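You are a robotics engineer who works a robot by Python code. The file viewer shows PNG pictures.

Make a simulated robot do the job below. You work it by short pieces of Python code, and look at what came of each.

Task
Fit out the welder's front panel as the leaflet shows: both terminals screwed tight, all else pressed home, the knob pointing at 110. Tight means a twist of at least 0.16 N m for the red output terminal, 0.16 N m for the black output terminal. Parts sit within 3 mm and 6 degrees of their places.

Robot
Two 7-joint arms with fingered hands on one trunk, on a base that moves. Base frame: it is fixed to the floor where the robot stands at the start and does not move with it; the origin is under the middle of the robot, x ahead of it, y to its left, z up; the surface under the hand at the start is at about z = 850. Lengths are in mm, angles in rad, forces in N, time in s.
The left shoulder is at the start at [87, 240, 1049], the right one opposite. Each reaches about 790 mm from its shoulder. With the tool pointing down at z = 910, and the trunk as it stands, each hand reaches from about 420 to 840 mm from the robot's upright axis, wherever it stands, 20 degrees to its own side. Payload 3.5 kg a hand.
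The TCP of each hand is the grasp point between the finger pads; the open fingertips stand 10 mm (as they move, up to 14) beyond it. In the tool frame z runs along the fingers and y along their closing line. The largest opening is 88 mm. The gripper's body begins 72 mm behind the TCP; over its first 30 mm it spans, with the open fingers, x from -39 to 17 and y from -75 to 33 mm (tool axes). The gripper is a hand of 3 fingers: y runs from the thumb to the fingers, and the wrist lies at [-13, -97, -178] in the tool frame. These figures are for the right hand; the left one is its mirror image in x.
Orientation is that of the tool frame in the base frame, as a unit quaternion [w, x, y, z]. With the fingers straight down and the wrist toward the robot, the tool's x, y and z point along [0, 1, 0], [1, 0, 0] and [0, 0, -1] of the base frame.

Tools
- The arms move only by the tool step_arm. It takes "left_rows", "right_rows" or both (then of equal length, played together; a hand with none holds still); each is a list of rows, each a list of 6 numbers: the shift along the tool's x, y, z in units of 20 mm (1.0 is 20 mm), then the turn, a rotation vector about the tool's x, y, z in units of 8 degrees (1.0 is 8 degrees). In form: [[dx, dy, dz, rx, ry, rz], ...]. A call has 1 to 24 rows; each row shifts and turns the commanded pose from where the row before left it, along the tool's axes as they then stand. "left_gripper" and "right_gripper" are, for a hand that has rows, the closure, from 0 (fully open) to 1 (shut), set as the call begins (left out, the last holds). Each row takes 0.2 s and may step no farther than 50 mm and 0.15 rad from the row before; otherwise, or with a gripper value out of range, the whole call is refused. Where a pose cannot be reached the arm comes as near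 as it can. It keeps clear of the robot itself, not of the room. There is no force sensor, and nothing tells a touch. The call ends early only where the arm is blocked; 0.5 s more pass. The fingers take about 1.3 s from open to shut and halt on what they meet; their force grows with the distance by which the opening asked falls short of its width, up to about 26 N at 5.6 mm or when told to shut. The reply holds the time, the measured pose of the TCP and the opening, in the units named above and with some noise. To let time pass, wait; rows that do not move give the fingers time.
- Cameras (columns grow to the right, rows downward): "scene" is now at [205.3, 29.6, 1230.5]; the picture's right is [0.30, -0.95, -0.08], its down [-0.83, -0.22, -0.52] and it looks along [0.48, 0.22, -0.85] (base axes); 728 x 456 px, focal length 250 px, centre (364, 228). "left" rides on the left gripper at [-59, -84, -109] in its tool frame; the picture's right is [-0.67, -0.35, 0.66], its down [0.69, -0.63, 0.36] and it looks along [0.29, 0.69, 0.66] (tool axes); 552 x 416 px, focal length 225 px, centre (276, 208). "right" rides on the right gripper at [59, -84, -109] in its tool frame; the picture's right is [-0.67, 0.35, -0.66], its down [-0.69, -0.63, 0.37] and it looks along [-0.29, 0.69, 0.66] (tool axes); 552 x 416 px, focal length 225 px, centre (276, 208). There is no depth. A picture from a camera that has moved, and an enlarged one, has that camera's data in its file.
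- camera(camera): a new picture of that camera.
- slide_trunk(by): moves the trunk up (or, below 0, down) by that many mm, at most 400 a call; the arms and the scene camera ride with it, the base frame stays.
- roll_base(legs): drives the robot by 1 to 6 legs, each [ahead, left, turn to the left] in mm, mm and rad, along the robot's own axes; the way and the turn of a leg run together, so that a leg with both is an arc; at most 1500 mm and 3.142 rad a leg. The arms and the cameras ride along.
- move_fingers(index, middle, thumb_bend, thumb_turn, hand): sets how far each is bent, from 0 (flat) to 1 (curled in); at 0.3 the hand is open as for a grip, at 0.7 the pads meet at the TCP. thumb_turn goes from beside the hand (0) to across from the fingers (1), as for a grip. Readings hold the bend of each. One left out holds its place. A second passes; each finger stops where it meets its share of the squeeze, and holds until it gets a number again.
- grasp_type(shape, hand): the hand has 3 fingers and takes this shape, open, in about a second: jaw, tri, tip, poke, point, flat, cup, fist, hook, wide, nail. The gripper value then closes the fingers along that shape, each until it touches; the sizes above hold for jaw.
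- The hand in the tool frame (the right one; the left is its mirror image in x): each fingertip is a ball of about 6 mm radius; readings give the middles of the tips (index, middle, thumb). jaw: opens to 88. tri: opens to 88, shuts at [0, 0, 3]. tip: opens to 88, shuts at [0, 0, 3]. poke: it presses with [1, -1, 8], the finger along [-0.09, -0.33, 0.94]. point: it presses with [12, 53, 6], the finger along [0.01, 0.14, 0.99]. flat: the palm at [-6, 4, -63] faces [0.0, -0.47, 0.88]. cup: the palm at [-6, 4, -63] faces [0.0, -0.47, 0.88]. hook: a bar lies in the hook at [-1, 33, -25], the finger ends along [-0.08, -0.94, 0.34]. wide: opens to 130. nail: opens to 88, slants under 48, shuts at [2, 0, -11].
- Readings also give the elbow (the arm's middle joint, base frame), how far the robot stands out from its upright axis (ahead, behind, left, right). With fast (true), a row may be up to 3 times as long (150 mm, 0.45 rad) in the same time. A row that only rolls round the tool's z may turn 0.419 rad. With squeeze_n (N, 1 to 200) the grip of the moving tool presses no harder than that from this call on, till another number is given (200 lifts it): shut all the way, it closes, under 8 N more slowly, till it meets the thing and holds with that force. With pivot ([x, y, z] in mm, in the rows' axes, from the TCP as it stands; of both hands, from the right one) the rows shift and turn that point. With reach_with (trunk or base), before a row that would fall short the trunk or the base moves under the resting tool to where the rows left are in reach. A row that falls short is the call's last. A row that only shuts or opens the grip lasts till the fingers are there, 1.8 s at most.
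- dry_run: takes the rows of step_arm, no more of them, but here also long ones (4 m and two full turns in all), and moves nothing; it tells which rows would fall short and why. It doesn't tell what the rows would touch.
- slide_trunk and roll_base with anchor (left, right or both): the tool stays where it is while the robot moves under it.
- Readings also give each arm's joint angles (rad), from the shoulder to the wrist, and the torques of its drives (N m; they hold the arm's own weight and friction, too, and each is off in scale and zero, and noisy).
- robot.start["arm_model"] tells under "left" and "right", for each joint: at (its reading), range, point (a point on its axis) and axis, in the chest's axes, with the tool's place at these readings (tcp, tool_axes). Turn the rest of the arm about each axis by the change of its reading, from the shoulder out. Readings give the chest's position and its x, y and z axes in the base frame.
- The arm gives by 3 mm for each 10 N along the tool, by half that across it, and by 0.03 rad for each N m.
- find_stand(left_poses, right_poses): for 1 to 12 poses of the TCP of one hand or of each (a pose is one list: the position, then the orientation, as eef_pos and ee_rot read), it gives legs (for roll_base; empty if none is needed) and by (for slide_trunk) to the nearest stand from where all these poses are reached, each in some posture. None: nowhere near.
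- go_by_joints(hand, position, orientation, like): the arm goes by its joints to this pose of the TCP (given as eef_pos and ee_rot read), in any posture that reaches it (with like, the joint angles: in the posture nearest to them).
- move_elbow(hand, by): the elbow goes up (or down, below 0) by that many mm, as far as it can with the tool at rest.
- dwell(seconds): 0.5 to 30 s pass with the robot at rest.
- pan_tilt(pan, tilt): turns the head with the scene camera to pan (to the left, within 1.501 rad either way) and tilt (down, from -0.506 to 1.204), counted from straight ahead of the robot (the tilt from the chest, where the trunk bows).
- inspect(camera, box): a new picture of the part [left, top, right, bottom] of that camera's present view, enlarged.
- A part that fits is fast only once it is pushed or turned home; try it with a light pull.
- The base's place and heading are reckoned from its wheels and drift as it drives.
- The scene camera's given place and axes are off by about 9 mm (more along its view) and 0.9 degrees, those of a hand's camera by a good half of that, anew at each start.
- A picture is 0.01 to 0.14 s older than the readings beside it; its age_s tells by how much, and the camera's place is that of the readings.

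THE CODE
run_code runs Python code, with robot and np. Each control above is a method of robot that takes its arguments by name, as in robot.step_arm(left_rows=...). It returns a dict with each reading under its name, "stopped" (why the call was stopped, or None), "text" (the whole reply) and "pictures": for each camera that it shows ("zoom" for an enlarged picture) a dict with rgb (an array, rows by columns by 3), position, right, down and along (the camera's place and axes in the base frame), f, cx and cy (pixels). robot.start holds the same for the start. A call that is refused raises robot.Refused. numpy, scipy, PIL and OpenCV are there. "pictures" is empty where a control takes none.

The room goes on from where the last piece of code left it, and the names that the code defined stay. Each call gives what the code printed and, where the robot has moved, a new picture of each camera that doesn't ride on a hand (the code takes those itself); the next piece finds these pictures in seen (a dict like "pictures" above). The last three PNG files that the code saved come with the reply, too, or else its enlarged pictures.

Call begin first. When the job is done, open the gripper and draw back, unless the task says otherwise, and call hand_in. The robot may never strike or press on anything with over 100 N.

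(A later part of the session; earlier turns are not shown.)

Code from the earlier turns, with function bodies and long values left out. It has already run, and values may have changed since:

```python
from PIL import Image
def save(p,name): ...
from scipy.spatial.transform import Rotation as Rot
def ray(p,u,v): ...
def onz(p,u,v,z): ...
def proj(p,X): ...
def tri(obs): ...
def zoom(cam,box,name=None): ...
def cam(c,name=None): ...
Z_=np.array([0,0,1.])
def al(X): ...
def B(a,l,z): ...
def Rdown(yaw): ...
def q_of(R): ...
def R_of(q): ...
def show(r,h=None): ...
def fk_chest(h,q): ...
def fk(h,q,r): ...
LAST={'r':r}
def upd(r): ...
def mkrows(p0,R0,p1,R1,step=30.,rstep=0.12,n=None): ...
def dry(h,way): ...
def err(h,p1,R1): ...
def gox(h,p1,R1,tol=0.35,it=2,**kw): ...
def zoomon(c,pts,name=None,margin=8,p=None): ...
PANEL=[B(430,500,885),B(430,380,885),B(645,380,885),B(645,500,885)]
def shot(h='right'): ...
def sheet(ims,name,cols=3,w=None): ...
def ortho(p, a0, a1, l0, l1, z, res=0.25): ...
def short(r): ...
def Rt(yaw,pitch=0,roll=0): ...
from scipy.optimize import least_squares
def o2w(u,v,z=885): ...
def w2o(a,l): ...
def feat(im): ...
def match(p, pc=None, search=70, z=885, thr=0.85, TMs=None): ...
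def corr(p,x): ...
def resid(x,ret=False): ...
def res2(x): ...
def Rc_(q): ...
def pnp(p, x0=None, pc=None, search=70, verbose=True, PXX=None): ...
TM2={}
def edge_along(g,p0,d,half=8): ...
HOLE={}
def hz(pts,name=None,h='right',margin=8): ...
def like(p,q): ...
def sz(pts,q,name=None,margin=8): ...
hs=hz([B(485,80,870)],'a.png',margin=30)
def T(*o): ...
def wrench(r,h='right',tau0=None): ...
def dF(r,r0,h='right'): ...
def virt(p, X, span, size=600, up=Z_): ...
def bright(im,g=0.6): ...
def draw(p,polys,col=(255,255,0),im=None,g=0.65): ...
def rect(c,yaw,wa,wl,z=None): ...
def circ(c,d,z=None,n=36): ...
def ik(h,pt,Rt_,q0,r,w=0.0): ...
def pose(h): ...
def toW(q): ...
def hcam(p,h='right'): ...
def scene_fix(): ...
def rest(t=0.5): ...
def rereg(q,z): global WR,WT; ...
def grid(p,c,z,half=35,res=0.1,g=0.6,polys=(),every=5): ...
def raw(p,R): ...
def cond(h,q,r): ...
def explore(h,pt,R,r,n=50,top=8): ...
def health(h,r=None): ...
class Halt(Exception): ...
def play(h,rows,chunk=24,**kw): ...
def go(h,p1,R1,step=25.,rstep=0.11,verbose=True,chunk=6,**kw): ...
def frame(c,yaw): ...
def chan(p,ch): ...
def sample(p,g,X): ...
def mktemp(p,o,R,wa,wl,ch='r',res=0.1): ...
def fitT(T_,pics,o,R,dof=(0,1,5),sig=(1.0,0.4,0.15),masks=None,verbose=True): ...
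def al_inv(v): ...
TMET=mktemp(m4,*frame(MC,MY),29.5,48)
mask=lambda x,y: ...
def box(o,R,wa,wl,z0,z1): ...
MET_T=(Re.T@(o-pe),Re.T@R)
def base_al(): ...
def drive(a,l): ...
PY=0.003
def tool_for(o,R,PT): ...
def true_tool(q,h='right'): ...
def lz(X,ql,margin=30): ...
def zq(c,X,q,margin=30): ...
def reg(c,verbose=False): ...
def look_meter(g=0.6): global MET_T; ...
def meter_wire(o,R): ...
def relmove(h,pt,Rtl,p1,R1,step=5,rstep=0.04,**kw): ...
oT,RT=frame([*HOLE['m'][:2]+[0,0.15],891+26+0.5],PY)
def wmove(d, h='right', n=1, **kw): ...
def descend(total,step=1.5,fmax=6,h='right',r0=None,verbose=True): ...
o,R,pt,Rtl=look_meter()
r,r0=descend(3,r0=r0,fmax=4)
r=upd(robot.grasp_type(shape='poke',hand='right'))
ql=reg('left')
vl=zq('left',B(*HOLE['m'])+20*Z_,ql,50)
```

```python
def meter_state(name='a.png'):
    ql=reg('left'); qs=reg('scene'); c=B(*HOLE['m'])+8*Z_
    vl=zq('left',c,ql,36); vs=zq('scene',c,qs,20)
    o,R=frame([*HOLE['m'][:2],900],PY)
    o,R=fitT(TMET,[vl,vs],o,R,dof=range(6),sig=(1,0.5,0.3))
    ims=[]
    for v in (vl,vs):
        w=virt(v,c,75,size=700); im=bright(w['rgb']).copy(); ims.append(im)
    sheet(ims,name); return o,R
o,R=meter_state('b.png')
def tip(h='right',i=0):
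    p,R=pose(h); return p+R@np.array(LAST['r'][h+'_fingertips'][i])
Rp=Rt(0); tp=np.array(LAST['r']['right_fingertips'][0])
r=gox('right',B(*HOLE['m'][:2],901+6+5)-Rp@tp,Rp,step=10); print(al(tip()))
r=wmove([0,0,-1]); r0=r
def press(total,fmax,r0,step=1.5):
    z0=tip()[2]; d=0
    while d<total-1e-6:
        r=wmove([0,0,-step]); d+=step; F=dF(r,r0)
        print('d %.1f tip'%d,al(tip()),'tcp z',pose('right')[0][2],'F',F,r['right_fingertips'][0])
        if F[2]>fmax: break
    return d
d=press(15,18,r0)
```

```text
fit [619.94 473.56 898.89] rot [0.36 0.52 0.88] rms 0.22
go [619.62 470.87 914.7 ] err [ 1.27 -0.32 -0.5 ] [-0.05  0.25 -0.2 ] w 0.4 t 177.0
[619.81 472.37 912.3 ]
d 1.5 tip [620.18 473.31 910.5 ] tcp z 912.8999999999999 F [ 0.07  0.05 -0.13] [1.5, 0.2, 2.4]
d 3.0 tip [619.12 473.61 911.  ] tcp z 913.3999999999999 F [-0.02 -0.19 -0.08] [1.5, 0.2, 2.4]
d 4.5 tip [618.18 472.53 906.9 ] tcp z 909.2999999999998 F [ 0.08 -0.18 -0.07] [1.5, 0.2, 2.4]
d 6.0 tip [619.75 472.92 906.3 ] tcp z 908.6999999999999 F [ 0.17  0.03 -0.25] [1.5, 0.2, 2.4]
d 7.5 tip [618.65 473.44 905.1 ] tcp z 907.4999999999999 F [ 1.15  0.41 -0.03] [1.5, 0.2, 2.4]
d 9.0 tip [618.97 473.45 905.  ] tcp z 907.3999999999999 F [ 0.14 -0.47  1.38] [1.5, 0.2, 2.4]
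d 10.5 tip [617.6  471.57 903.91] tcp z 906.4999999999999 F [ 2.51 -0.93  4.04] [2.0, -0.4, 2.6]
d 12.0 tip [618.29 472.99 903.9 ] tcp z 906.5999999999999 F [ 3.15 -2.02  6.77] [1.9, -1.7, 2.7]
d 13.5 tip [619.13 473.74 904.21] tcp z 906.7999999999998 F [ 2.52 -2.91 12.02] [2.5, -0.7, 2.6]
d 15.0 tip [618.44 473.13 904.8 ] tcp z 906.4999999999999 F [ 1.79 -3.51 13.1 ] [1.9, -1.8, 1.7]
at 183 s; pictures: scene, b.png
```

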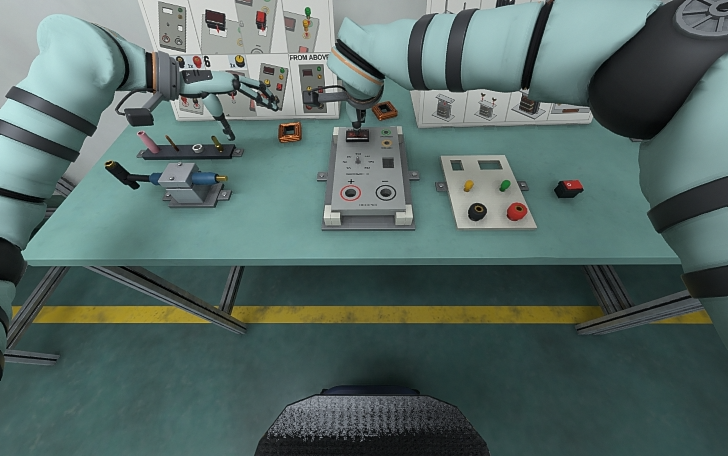

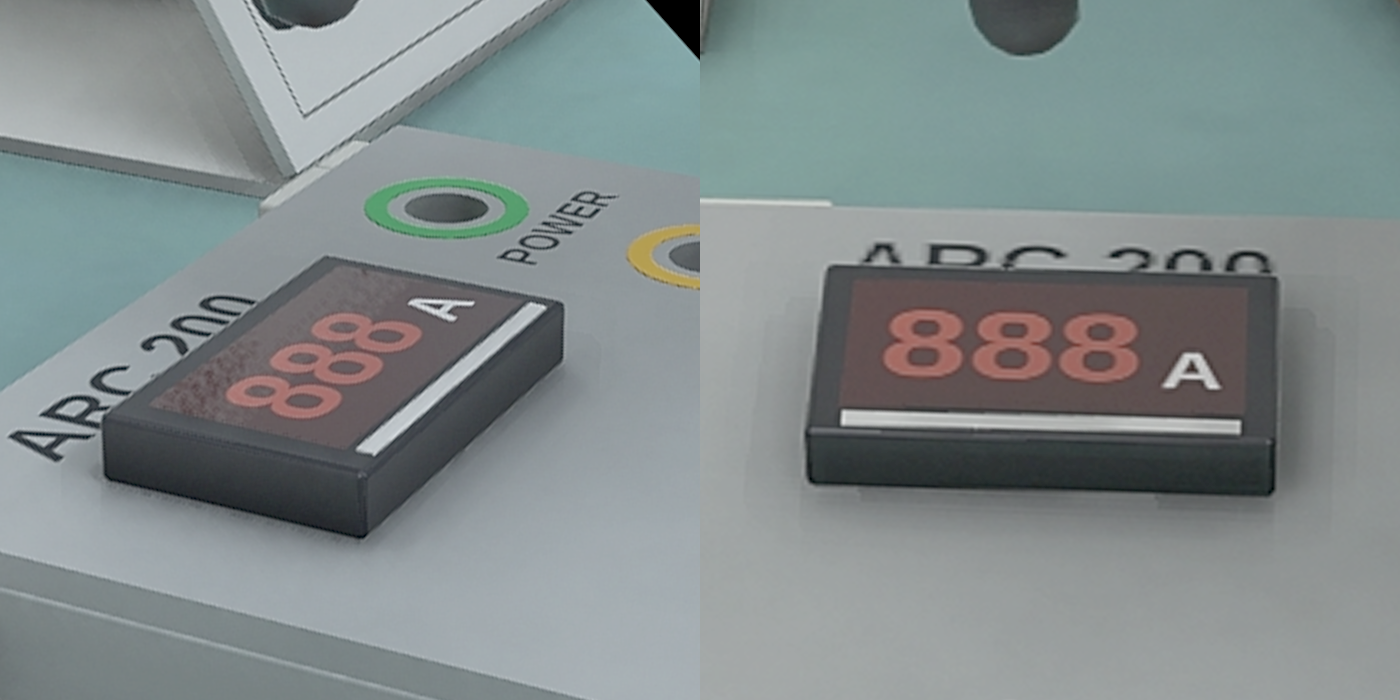

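```python
d2=press(6,24,r0)
r=rest(); 
r=wmove([0,0,12],n=3); r=wmove([0,0,35],n=2); rest()
o,R=meter_state('b.png')
```

```text
d 1.5 tip [618.73 473.12 904.61] tcp z 906.4999999999999 F [ 3.39 -2.72 16.44] [1.9, -1.2, 1.9]
d 3.0 tip [617.54 472.94 904.71] tcp z 906.5999999999999 F [ 2.31 -2.53 18.63] [1.9, -1.2, 1.9]
d 4.5 tip [618.44 473.63 904.92] tcp z 906.8999999999999 F [ 0.36 -3.29 22.55] [2.2, 0.0, 2.0]
d 6.0 tip [619.21 473.44 904.82] tcp z 907.3999999999999 F [-1.16 -1.14 24.25] [1.3, 1.4, 2.6]
fit [619.59 473.18 899.08] rot [0.33 0.54 0.88] rms 0.22
at 189 s; pictures: scene, b.png
```

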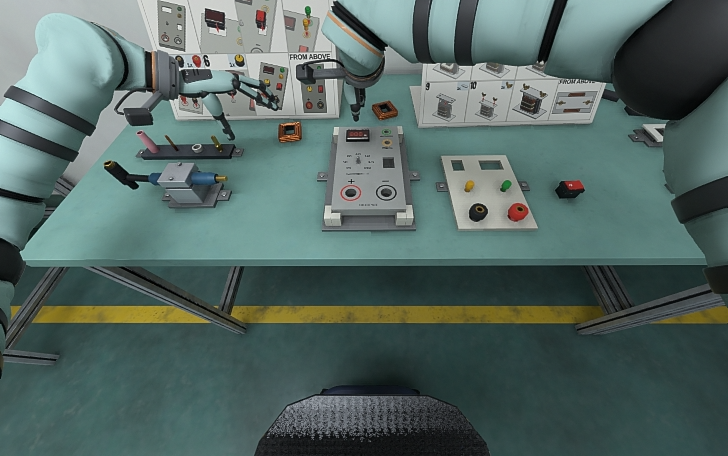

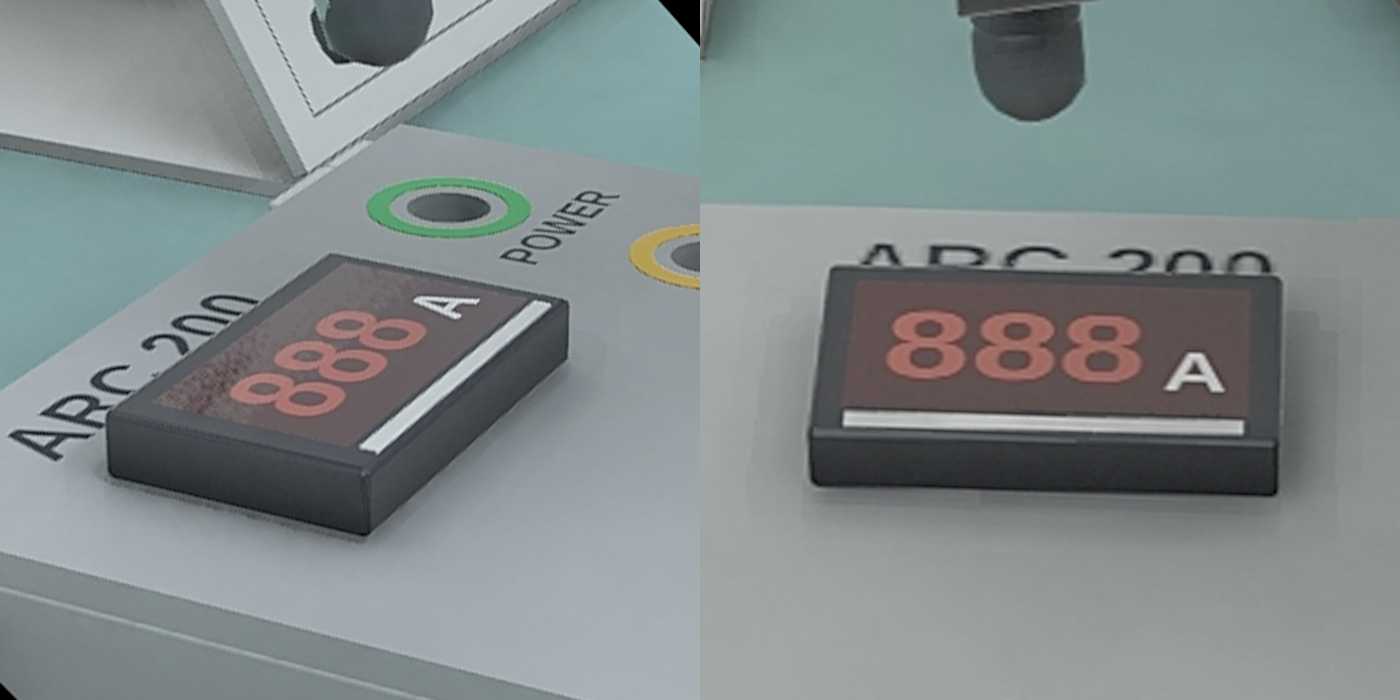

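```python
r=upd(robot.grasp_type(shape='jaw',hand='right'))
r=play('right',[[0]*6],grip=0.5,squeeze_n=10)
r=gox('right',B(HOLE['m'][0]+1.5,HOLE['m'][1],915),Rt(0),step=10)
r=go('right',B(HOLE['m'][0]+1.5,HOLE['m'][1],900.5),Rt(0),step=5)
r=play('right',[[0]*6],grip=1.0,squeeze_n=2.5); r=rest(1.5); print(r['right_width'],r['right_fingertips'])
c=B(*HOLE['m'])+8*Z_
def lview(c,span=75,size=700,q=None,cam_='left',margin=36):
    q=q or reg(cam_); return virt(zq(cam_,c,q,margin),c,span,size)
ims=[bright(lview(c)['rgb'])]
r0=r
for i in range(2):
    r=wmove([0,0,2]); print(al(pose('right')[0]),dF(r,r0),r['right_width'])
ims.append(bright(lview(c)['rgb'])); sheet(ims,'a.png')
```

```text
go [619.88 470.69 916.7 ] err [-1.07 -2.2   1.7 ] [-0.02  0.41 -0.2 ] w 44.4 t 193.0
go [619.3  473.77 899.7 ] err [-1.65  0.88 -0.8 ] [-0.11 -0.23  0.38] w 44.4 t 194.1 cond 0.28 margin 0.70 roll: [0.873, -0.524]
29.2 [[4.9, 19.1, 2.8], [-9.4, 20.9, 2.9], [0.1, -20.4, 2.1]]
[621.36 473.7  900.9 ] [ 0.54  0.27 -3.07] 28.9
[621.8 471.6 902.8] [ 0.08 -0.26 -2.33] 28.8
at 198 s; pictures: scene, a.png
```

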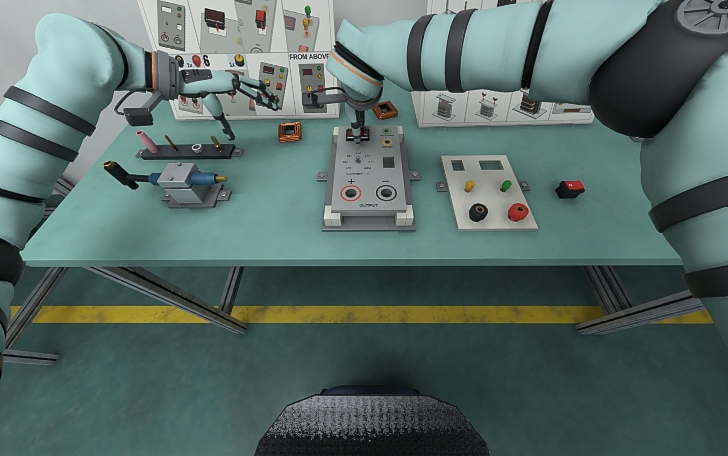

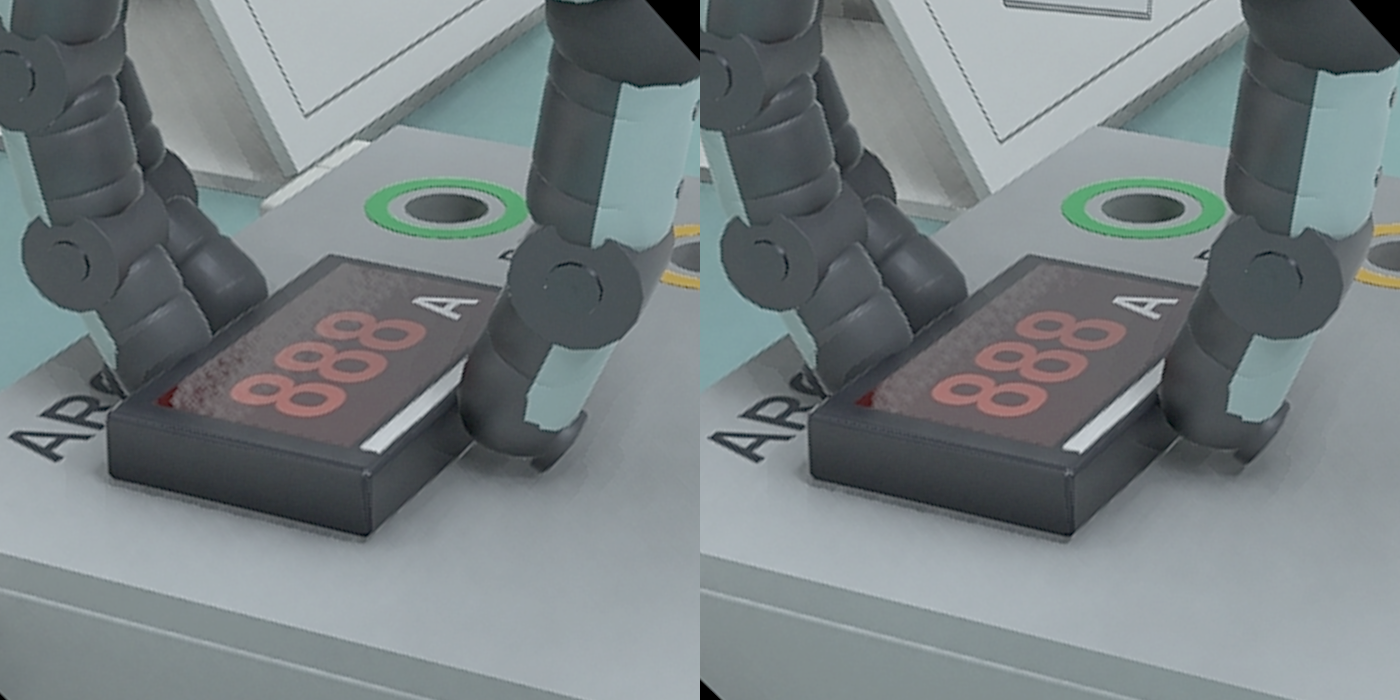

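```python
r=wmove([0,0,-4],n=3); r=rest()
r=play('right',[[0]*6],grip=0.5,squeeze_n=10); print(r['right_width'])
r=wmove([0,0,60],n=4); rest()
ql=reg('left',True); qs=reg('scene',True)
p=sz(PANEL,qs,'a.png',margin=25)
```

```text
48.1
pnp n 15 med px 0.04 max 0.52 corr [-1.01 -0.04 -0.01] [-0.07  0.03  0.14]
pnp n 17 med px 0.04 max 0.24 corr [-1.18  0.11 -0.12] [-0.01  0.04  0.05]
at 203 s; pictures: scene, a.png
```

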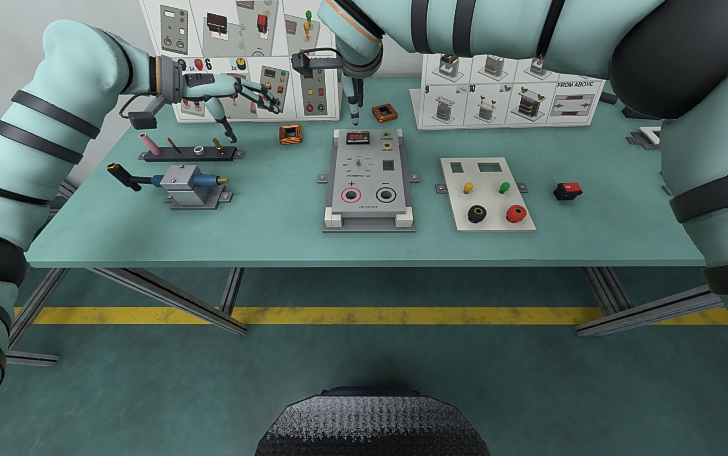

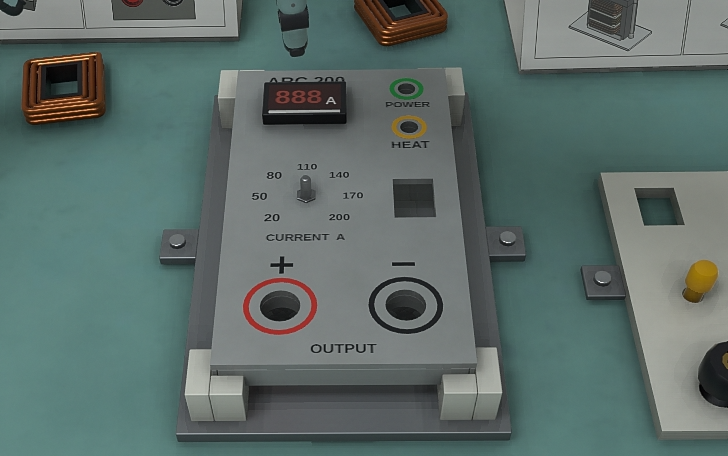

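```python
del TM2['ARC']
r=go('right',B(500,380,1000),Rt(0),grip=0.4)
r=LAST['r']; q0=np.array(r['right_joint angles']); print(q0,base_al())
def simpath(h,way,shift=(0,0),q=None,n=8):
    r=LAST['r']; q=np.array(r[h+'_joint angles']) if q is None else q; p,R=pose(h); out=[]
    sh=B(shift[0],shift[1],0)
    for p1,R1 in way:
        p1=p1-sh; rv=Rot.from_matrix(R.T@R1).as_rotvec(); cm=1
        for t in np.arange(1,n+1)/n:
            pp,qq=raw(p+(p1-p)*t,R@Rot.from_rotvec(rv*t).as_matrix()); q,e=ik(h,np.array(pp),R_of(qq),q,r,0.01); cm=min(cm,cond(h,q,r))
        p,R=p1,R1; print('  ',q,'e %.3f cond %.2f'%(e,cm),'elbow',al(fk(h,q,r)[2][3]+sh))
for dl in (0,-150,-250):
    print(dl); simpath('right',[(B(490,66,960),Rt(-1.57)),(B(490,66,874),Rt(-1.57))],(0,dl))
```

```text
go [499.79 377.5  998.5 ] err [-0.21 -2.5  -1.5 ] [ 0.14 -0.18  0.06] w 54.2 t 205.2 cond 0.39 margin 0.59 roll: [5.411, -0.698]
[ 2.27  1.   -1.68  1.93 -2.18  1.45 -2.08] (array([-48.21, 449.94]), np.float64(-0.0012081786744906897))
0
   [ 2.28  1.32 -2.06  1.73 -2.32  2.07 -1.57] e 0.000 cond 0.41 elbow [ 246.57   16.48 1211.32]
   [ 2.05  1.28 -2.02  1.75 -2.34  1.91 -1.36] e 0.000 cond 0.42 elbow [ 267.95   14.3  1171.46]
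-150
   [ 2.29  0.97 -1.96  1.69 -2.17  2.18 -1.35] e 0.000 cond 0.40 elbow [ 303.77  -44.29 1224.33]
   [ 2.08  0.93 -1.93  1.71 -2.23  2.06 -1.16] e 0.000 cond 0.40 elbow [ 327.7   -45.79 1173.15]
-250
   [ 2.29  0.7  -1.9   1.52 -2.09  2.25 -1.29] e 0.000 cond 0.35 elbow [ 328.32  -64.38 1220.92]
   [ 2.1   0.65 -1.87  1.54 -2.16  2.13 -1.11] e 0.000 cond 0.35 elbow [ 351.3   -65.16 1165.66]
at 205 s; pictures: scene
```

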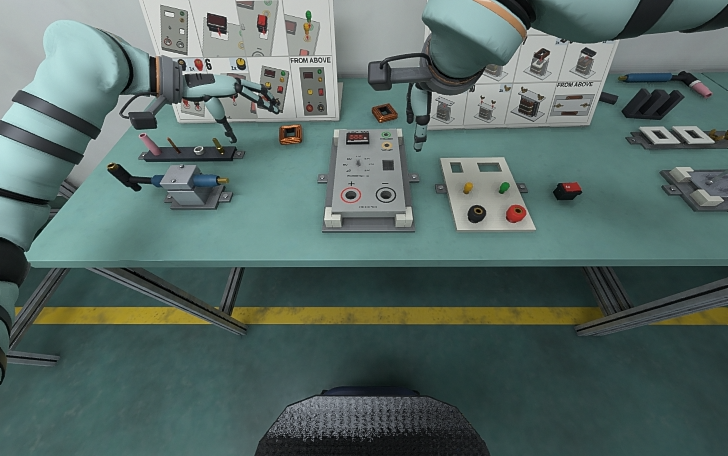

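```python
SC=np.array([489.5,65,875])
r=go('right',B(490,250,990),Rt(-1.0))
r=go('right',B(470,20,950),Rt(-1.4)); rest()
w1=hz([B(*SC)],margin=40)
r=go('right',B(490,65,920),Rt(-1.57)); rest()
w2=hz([B(*SC)],margin=45)
print(LAST['r']['right_joint angles'])
sheet([bright(w1['rgb']),bright(w2['rgb'])],'a.png')
sheet([grid(p,SC,875.5,25,0.1,polys=[rect(SC,0,25,33.5)]) for p in (w1,w2,hs)],'b.png')
```

```text
go [490.49 250.18 990.1 ] err [0.49 0.18 0.1 ] [-0.15  0.21 -0.43] w 54.2 t 209.0 cond 0.44 margin 0.60 roll: [4.887, -1.571]
go [473.68  20.83 951.9 ] err [3.68 0.83 1.9 ] [0.01 0.11 0.57] w 54.2 t 212.6 cond 0.44 margin 0.46 roll: [4.538, -1.396]
go [486.01  63.79 921.4 ] err [-3.99 -1.21  1.4 ] [-0.05 -0.34 -0.3 ] w 54.2 t 214.3 cond 0.43 margin 0.51 roll: [4.363, -1.745]
[2.199, 1.335, -2.054, 1.778, -2.332, 2.0, -1.454]
at 215 s; pictures: scene, a.png, b.png
```

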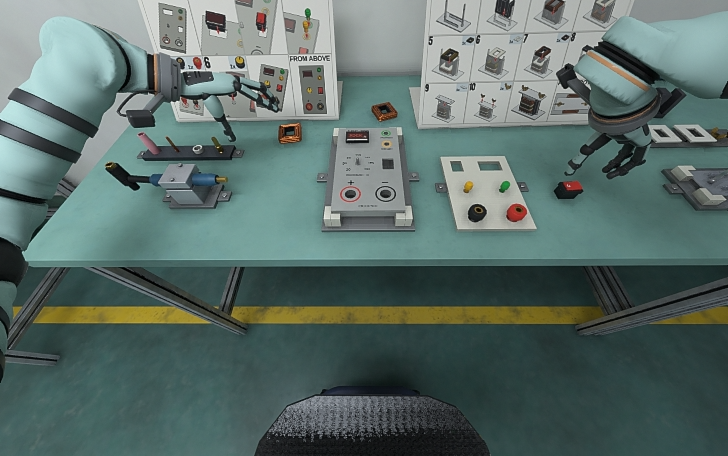

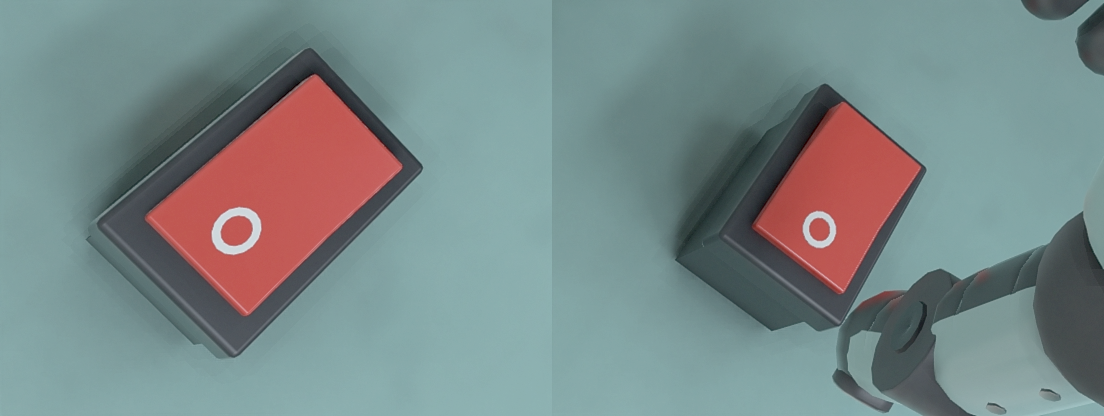

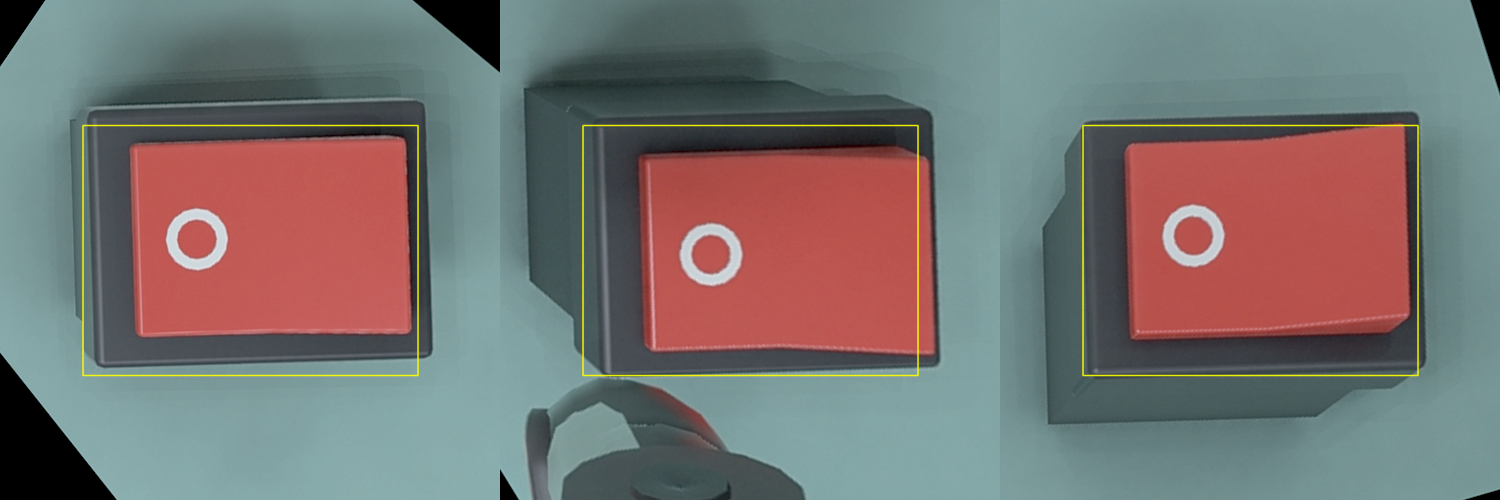

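```python
for n,a,b,c in [('bez FL',(97,223),(168,236),(321,93)),('bez FR',(311,48),(273,84),(507,168)),('bez NR',(423,168),(374,171),(466,320)),('bez NL',(235,357),(288,324),(262,250)),('O',(236,230.5),(267,229.5),(359,187)),('red FL',(147,217),(205,226),(342,118)),('red FR',(316,74),(291,101),(499,171)),('red NR',(402,166),(370,166),(467,286)),('red NL',(247,315),(292,290),(300,234)),('bot FL',(86,238),(123,259),None)]:
    o=[(p,*x) for p,x in zip((w1,w2),(a,b)) if x]; X,res=T(*o)
    o=[(p,*x) for p,x in zip((w1,w2,hs),(a,b,c)) if x]
    print(n,X,res,*T(*o))
SC=np.array([490.9,63.9,876]); SY=np.radians(1.5)
r=gox('right',B(SC[0],SC[1],897),Rt(-np.pi/2+SY),step=8); rest()
w3=hz([B(*SC)],margin=50)
sheet([bright(w3['rgb']),grid(w3,SC,876,25,0.12,polys=[rect(SC,SY,25.5,33.6)])],'a.png')
```

```text
bez FL [503.28  81.77 878.95] [0.23 0.23] [502.67  80.97 875.34] [0.65 0.64 0.57]
bez FR [504.05  48.69 878.21] [0.17 0.17] [503.66  47.9  875.82] [0.47 0.55 0.67]
bez NR [479.26  48.16 878.3 ] [0.31 0.31] [478.4   47.01 875.44] [0.62 0.54 0.48]
bez NL [478.57  80.84 879.09] [0.05 0.05] [477.48  80.11 875.5 ] [0.52 0.74 0.7 ]
O [491.2   71.87 881.51] [0.17 0.17] [490.38  70.97 878.08] [0.59 0.68 0.66]
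red FL [500.04  78.01 881.56] [0.2 0.2] [499.35  77.14 877.85] [0.65 0.71 0.68]
red FR [500.93  52.35 883.74] [0.1 0.1] [500.42  51.37 880.99] [0.45 0.61 0.65]
red NR [482.85  52.37 885.11] [0.13 0.13] [481.65  50.74 880.98] [0.68 0.81 0.71]
red NL [482.    77.3  881.81] [0.01 0.01] [480.84  76.42 877.81] [0.55 0.88 0.83]
bot FL [501.73  79.79 855.33] [0.18 0.18] [501.73  79.79 855.33] [0.18 0.18]
go [491.92  63.36 897.7 ] err [ 1.02 -0.54  0.7 ] [ 0.13  0.1  -0.13] w 54.2 t 217.0
at 218 s; pictures: scene, a.png
```

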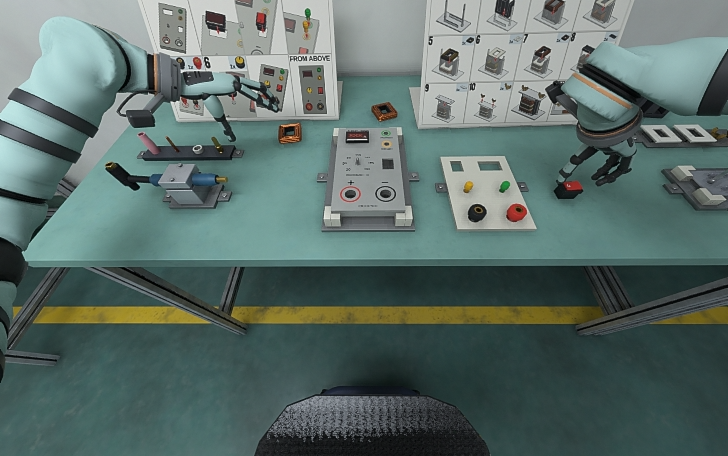

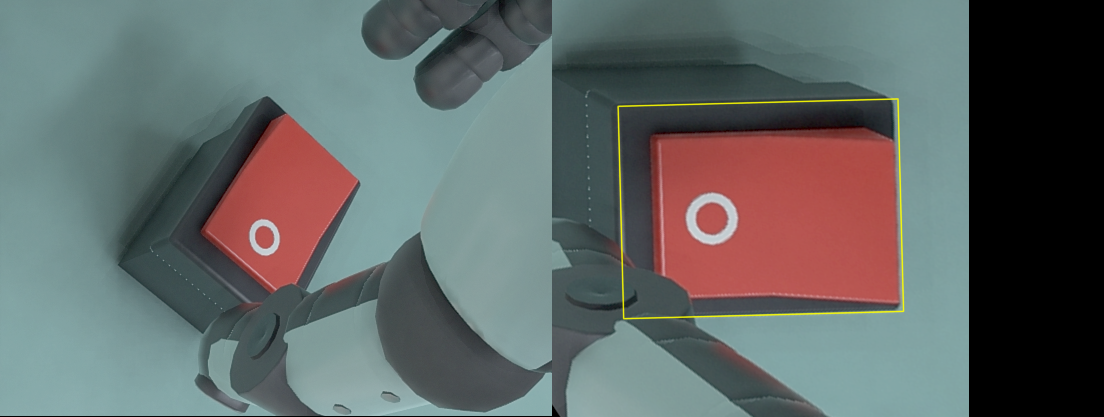

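```python
oS,RS=frame(SC+[0,0.3,0],SY-np.pi/2)   # part x axis points from the O end to the far end
def sw_z(x,y):
    z=np.where(x<0,2.5,2.5+3.0*x/13.2); return np.where((abs(x)<13.3)&(abs(y)<9.6),z,0)
def mktemp3(p,o,R,wa,wl,zf,ch='r',res=0.1):
    xs=np.arange(-wa/2,wa/2,res); ys=np.arange(-wl/2,wl/2,res); XX,YY=np.meshgrid(xs,ys,indexing='ij')
    P=np.stack([XX,YY,zf(XX,YY)],-1)
    return dict(P=P,v=sample(p,chan(p,ch),P.reshape(-1,3)@R.T+o).reshape(XX.shape).astype('float32'),ch=ch,res=res)
def sw_wire(o,R):
    rk=[o+R@np.array(v) for v in [(-13.2,9.5,2.5),(0,9.5,2.5),(13.2,9.5,5.5),(13.2,-9.5,5.5),(0,-9.5,2.5),(-13.2,-9.5,2.5)]]
    O=[o+R@np.array([-7+3*np.cos(t),3*np.sin(t),2.5]) for t in np.linspace(0,6.28,20,endpoint=False)]
    return box(o,R,33.6,25.5,-8,0)+box(o,R,30,22,-25,-8)+[rk,O]
r=go('right',B(SC[0]+1.2,SC[1]+0.5,875.5),Rt(-np.pi/2+SY),step=6)
r=play('right',[[0]*6],grip=1.0,squeeze_n=16)
r=rest(); print(r['right_width'],r['right_fingertips'],al(pose('right')[0]))
w4=hz([B(*SC)],margin=50)
r=play('right',[[0,0,-0.4,0,0,0]]*3+[[0,0,-1,0,0,0]]*4); r=rest(); print(r['right_width'],r['right_fingertips'],al(pose('right')[0]))
w5=hz([pose('right')[0]],margin=50)
sheet([draw(w1,sw_wire(oS,RS)),bright(w4['rgb']),bright(w5['rgb'])],'a.png')
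```

```text
go [492.53  63.71 875.3 ] err [ 0.43 -0.69 -0.2 ] [ 0.01  0.11 -0.13] w 54.2 t 218.6 cond 0.43 margin 0.52 roll: [4.363, -1.745]
26.8 [[5.2, 17.6, 2.9], [-9.6, 19.3, 3.3], [0.3, -23.3, 3.0]] [492.47  63.83 874.8 ]
26.9 [[5.2, 17.6, 2.9], [-9.6, 19.3, 3.3], [0.3, -23.3, 3.0]] [492.05  63.84 980.  ]
at 223 s; pictures: scene, a.png
```

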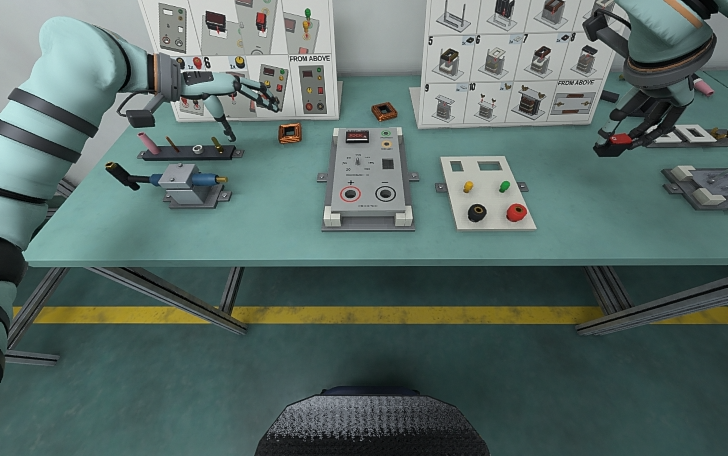

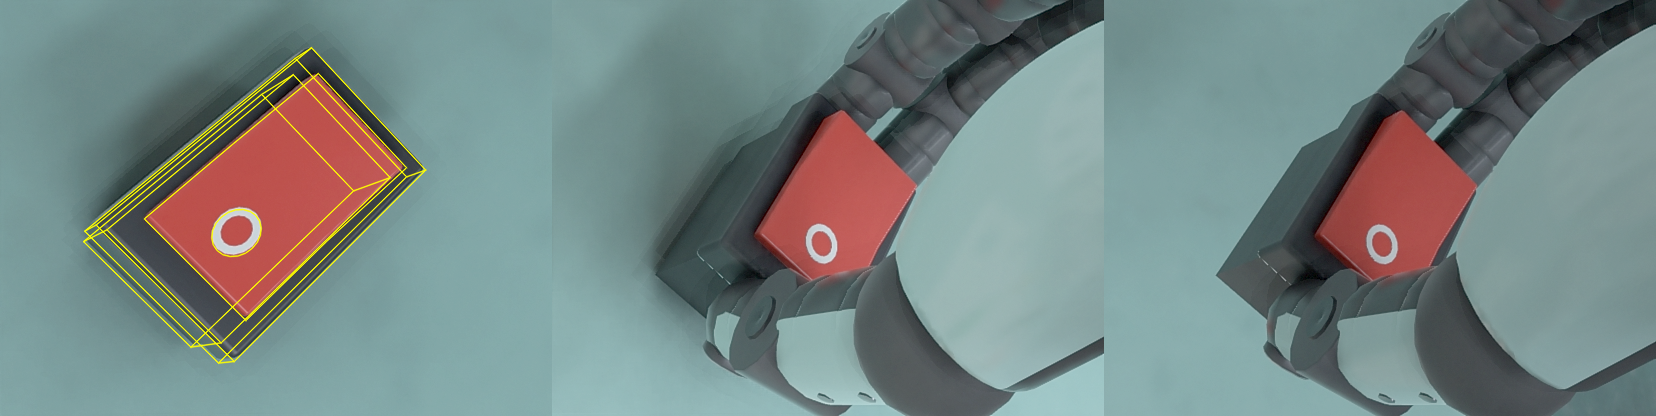

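```python
def fitP(obs,o,R,dof=range(6),verbose=True,prior=0.0):
    dof=list(dof)
    def mk(x):
        y=np.zeros(6); y[dof]=x; return o+B(*y[:3]),Rot.from_rotvec(B(*y[3:])).as_matrix()@R
    def f(x):
        o2,R2=mk(x); out=[]
        for p,P,uv in obs:
            X=o2+R2@np.array(P,float); d=(X-p['position'])@p['along']; out.append((proj(p,X)-np.array(uv))*d/p['f'])
        return np.r_[np.concatenate(out),prior*x]
    s=least_squares(f,np.zeros(len(dof))); o2,R2=mk(s.x)
    if verbose: print('fitP',al(o2),'rot',np.degrees(al(Rot.from_matrix(R2@frame([0,0,0],0)[1].T).as_rotvec())),'res mm',s.fun[:2*len(obs)].round(2))
    return o2,R2
pe,Re=pose('right')
o,R=pe+Re@np.array([-1.2,-2.4,-1.2]),RS
o,R=fitP([(w5,(-7,0,2.5),(277.5,244.5)),(w5,(13.2,9.5,5.5),(300,111)),(w5,(13.2,-9.5,5.5),(373,187)),(w5,(-13.2,9.5,2.5),(215,233)),(w5,(-15,11,-25),(113,275)),(w5,(16.8,12.7,0),(277,95))],o,R)
SW_T=(Re.T@(o-pe),Re.T@R); print(SW_T)
r=go('right',B(500,300,990),Rt(-0.7))
oT,RT=frame([*HOLE['s'][:2],891+26+35],PY)
r=go('right',*tool_for(oT,RT,SW_T))
r=go('left',B(530,660,960),Rt(-1.15,-0.35))
oT,RT=frame([*HOLE['s'][:2],891+26+8],PY)
r=go('right',*tool_for(oT,RT,SW_T),step=8); rest()
def views3(PT,wire,hole,zc=14,span=60,size=600,g=0.6,cams=('right','left','scene'),name='a.png'):
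    qr=reg('right',True); pt,Rtl=true_tool(qr); o=pt+Rtl@PT[0]; R=Rtl@PT[1]; V={}
    for c in cams:
        try: q=qr if c=='right' else reg(c,True)
        except Halt: continue
        V[c]=virt(zq(c,o-zc*Z_,q,dict(right=48,left=28,scene=20)[c]),o-zc*Z_,span,size)
    over(V,o,R,wire,hole,g,name)
    print('part at',al(o),'rot',np.degrees(al(Rot.from_matrix(R@frame([0,0,0],0)[1].T).as_rotvec())))
    return V,o,R,pt,Rtl
def over(V,o,R,wire,hole,g=0.6,name='a.png'):
    ims=[bright(w['rgb'],g) for w in V.values()]
    for w in V.values():
        im=draw(w,wire(o,R),g=g); draw(w,hole,(0,255,255),im); ims.append(im)
    sheet(ims,name,cols=len(V))
SH=[rect(HOLE['s'],PY,30.6,22.6)]
V,o,R,pt,Rtl=views3(SW_T,sw_wire,SH)
```

```text
fitP [489.45  62.76 978.65] rot [ -0.82   0.49 -90.04] res mm [-0.13 -0.14 -0.02  0.06  0.23  0.01  0.12  0.08 -0.04 -0.07 -0.15  0.06]
(array([-2.63,  1.02,  1.35]), array([[-0.02,  1.  ,  0.01],
       [ 1.  ,  0.02, -0.  ],
       [-0.  ,  0.01, -1.  ]]))
go [499.89 299.29 987.5 ] err [-0.11 -0.71 -2.5 ] [ 0.02 -0.47  0.3 ] w 26.9 t 226.7 cond 0.44 margin 0.61 roll: [5.061, -1.222]
go [540.39 413.88 955.  ] err [-0.45  0.56  1.61] [-0.34  0.22 -0.22] w 26.9 t 229.1 cond 0.37 margin 0.65 roll: [1.92, -0.698]
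go [529.58 659.41 958.6 ] err [-0.42 -0.59 -1.4 ] [-0.04 -0.14  0.17] w 87.9 t 230.1 cond 0.35 margin 0.60 roll: [1.047, -2.269]
go [542.   413.31 925.8 ] err [ 1.15 -0.   -0.59] [ 0.01 -0.23  0.19] w 25.5 t 231.4 cond 0.36 margin 0.59 roll: [1.92, -0.698]
pnp n 11 med px 0.02 max 0.06 corr [-0.38 -0.51 -0.7 ] [-0.    0.14  0.08]
pnp n 14 med px 0.06 max 0.48 corr [-1.11  0.53  0.37] [-0.05 -0.03  0.07]
pnp n 13 med px 0.03 max 0.23 corr [-0.63 -0.07  0.04] [-0.03 -0.02  0.08]
part at [542.44 411.63 923.6 ] rot [-0.05 -0.18  0.37]
at 232 s; pictures: scene, a.png
```

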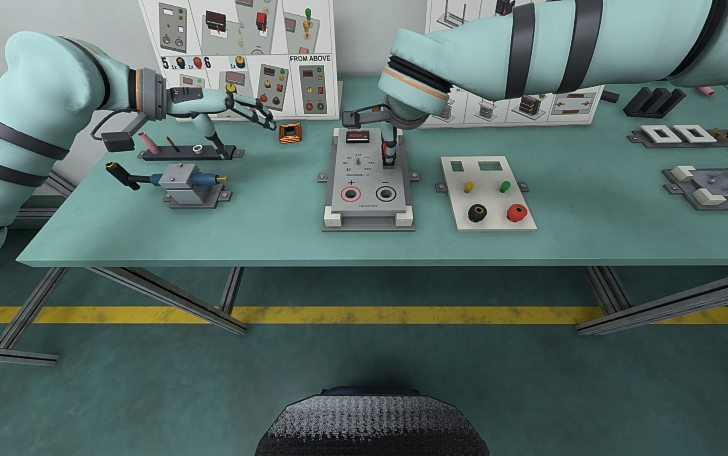

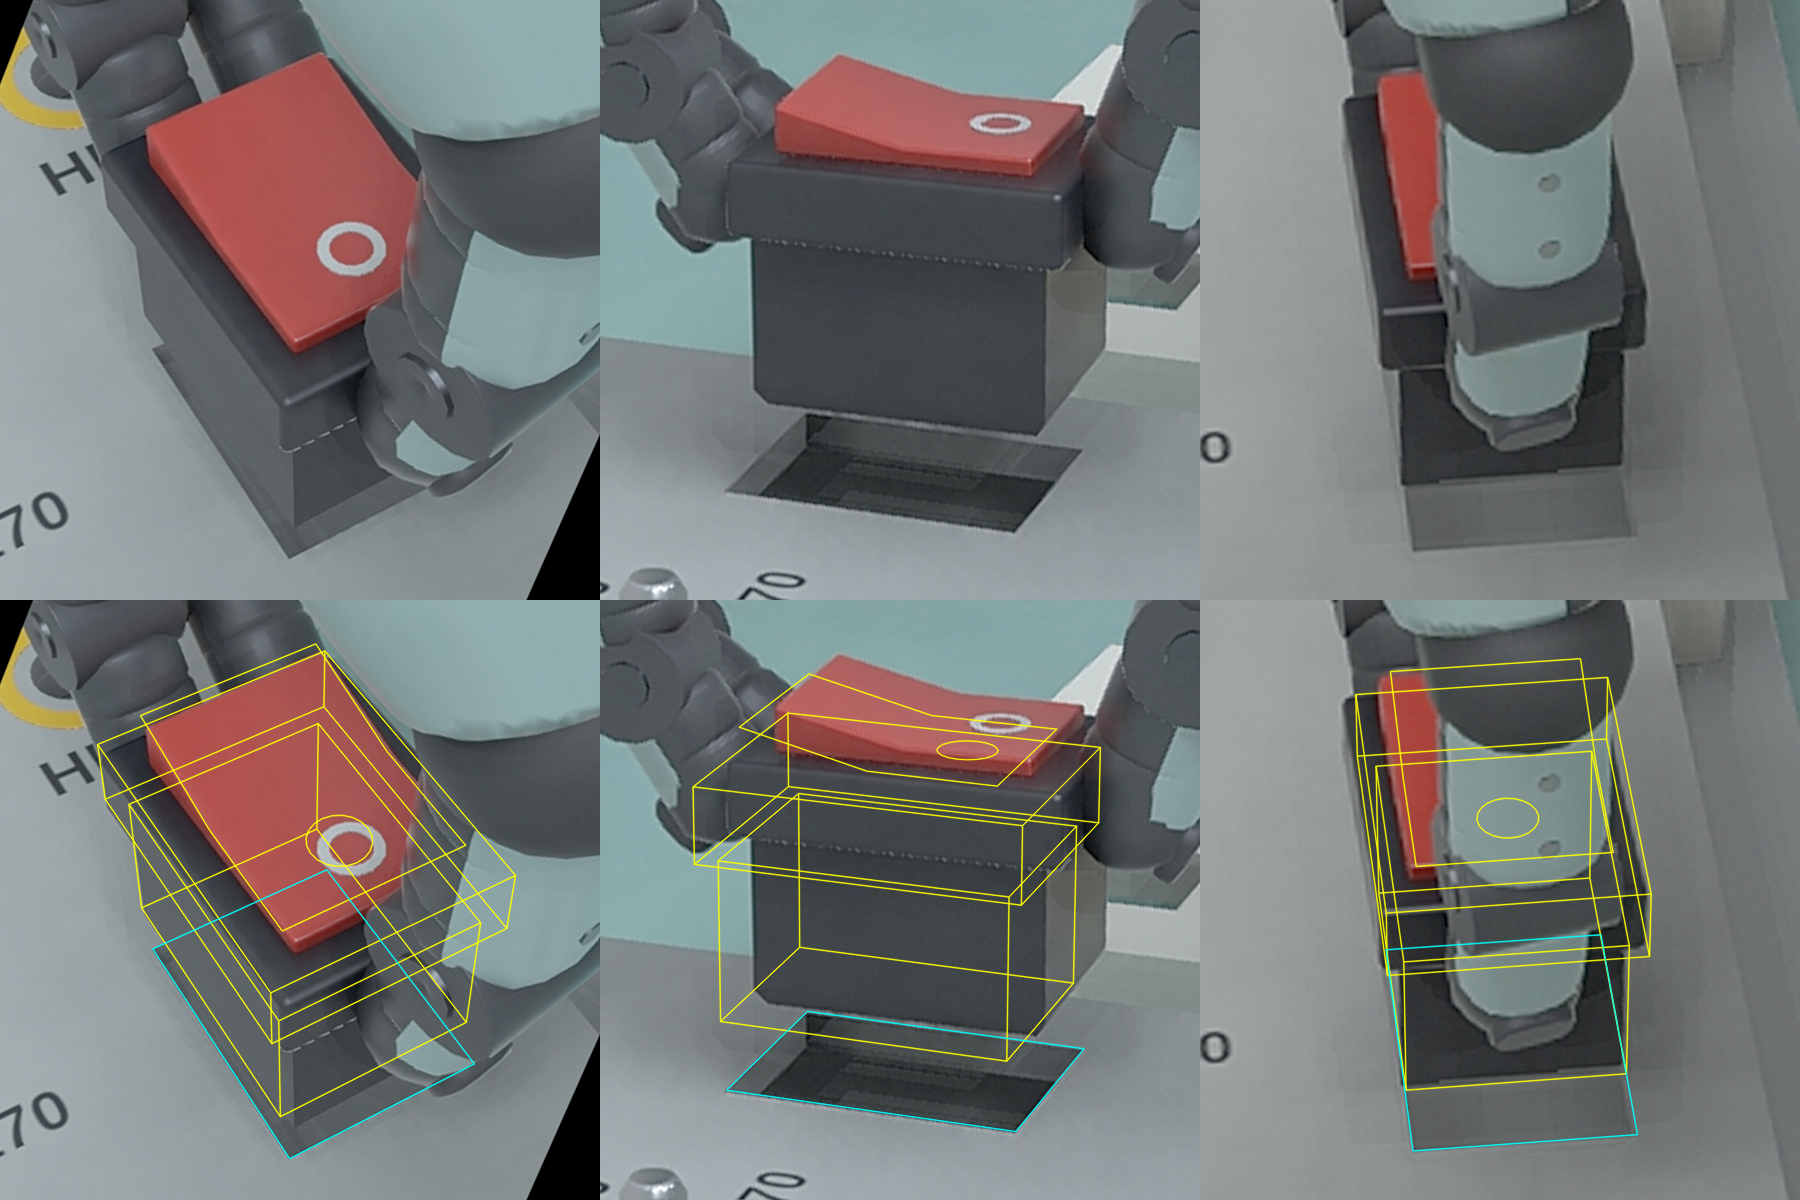

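```python
Vr,Vl,Vs=V['right'],V['left'],V['scene']
obs=[(Vr,(-7,0,2.3),(351.5,248.5)),(Vr,(13.2,9.5,5.5),(147,130)),(Vr,(13.2,-9.5,5.5),(323,54)),(Vr,(-13.2,9.5,2),(295,342)),(Vr,(-15,11,-24.5),(294,528)),(Vr,(-16.8,12.7,-8),(281,450)),
(Vl,(-7,0,2.3),(400,123)),(Vl,(13.2,9.5,5.5),(176,108)),(Vl,(13.2,-9.5,5.5),(240,55)),(Vl,(-13.2,9.5,2),(432,160)),(Vl,(15,11,-24.5),(153,390)),(Vl,(-15,11,-24.5),(446,424)),(Vl,(-15,-11,-24.5),(506,347)),(Vl,(-16.8,12.7,-8),(462,268)),(Vl,(16.8,12.7,-8),(128,236)),
(Vs,(-15,11,-24.5),(203,483)),(Vs,(-15,-11,-24.5),(422,466)),(Vs,(-16.8,12.7,-8),(182,370)),(Vs,(-16.8,-12.7,-8),(445,348))]
o,R=fitP(obs,o,R); SW_T=(Rtl.T@(o-pt),Rtl.T@R); print(SW_T[0])
oT,RT=frame([*HOLE['s'][:2],891+26+1.5],PY)
r=relmove('right',pt,Rtl,*tool_for(oT,RT,SW_T)); r=rest(); print(r['right_width'],r['right_fingertips'])
V,o,R,pt,Rtl=views3(SW_T,sw_wire,SH)
```

```text
fitP [538.71 412.73 927.31] rot [0.14 0.95 1.27] res mm [ 0.05 -0.22 -0.31 -0.92 -0.01 -0.92  0.04 -0.01  0.01  0.3   0.45  0.53  0.02 -0.16 -0.58 -0.72 -0.38 -0.68  0.11 -0.18  0.26  0.5   0.13  0.29
  0.34  0.33 -0.16  0.42 -0.07  0.42 -0.31  0.41  0.06  0.27  0.    0.23  0.06  0.3 ]
[-1.37 -2.67 -2.34]
25.2 [[5.1, 17.5, 4.7], [-9.1, 19.4, 2.8], [0.2, -23.3, 2.9]]
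pnp n 10 med px 0.02 max 0.05 corr [-1.47  0.51 -1.05] [-0.01  0.09  0.01]
pnp n 14 med px 0.05 max 0.49 corr [-1.14  0.54  0.36] [-0.05 -0.02  0.07]
pnp n 13 med px 0.03 max 0.23 corr [-0.66 -0.12 -0.03] [-0.04 -0.02  0.08]
part at [541.99 410.2  919.  ] rot [-0.02  0.04  0.06]
at 233 s; pictures: scene, a.png
```

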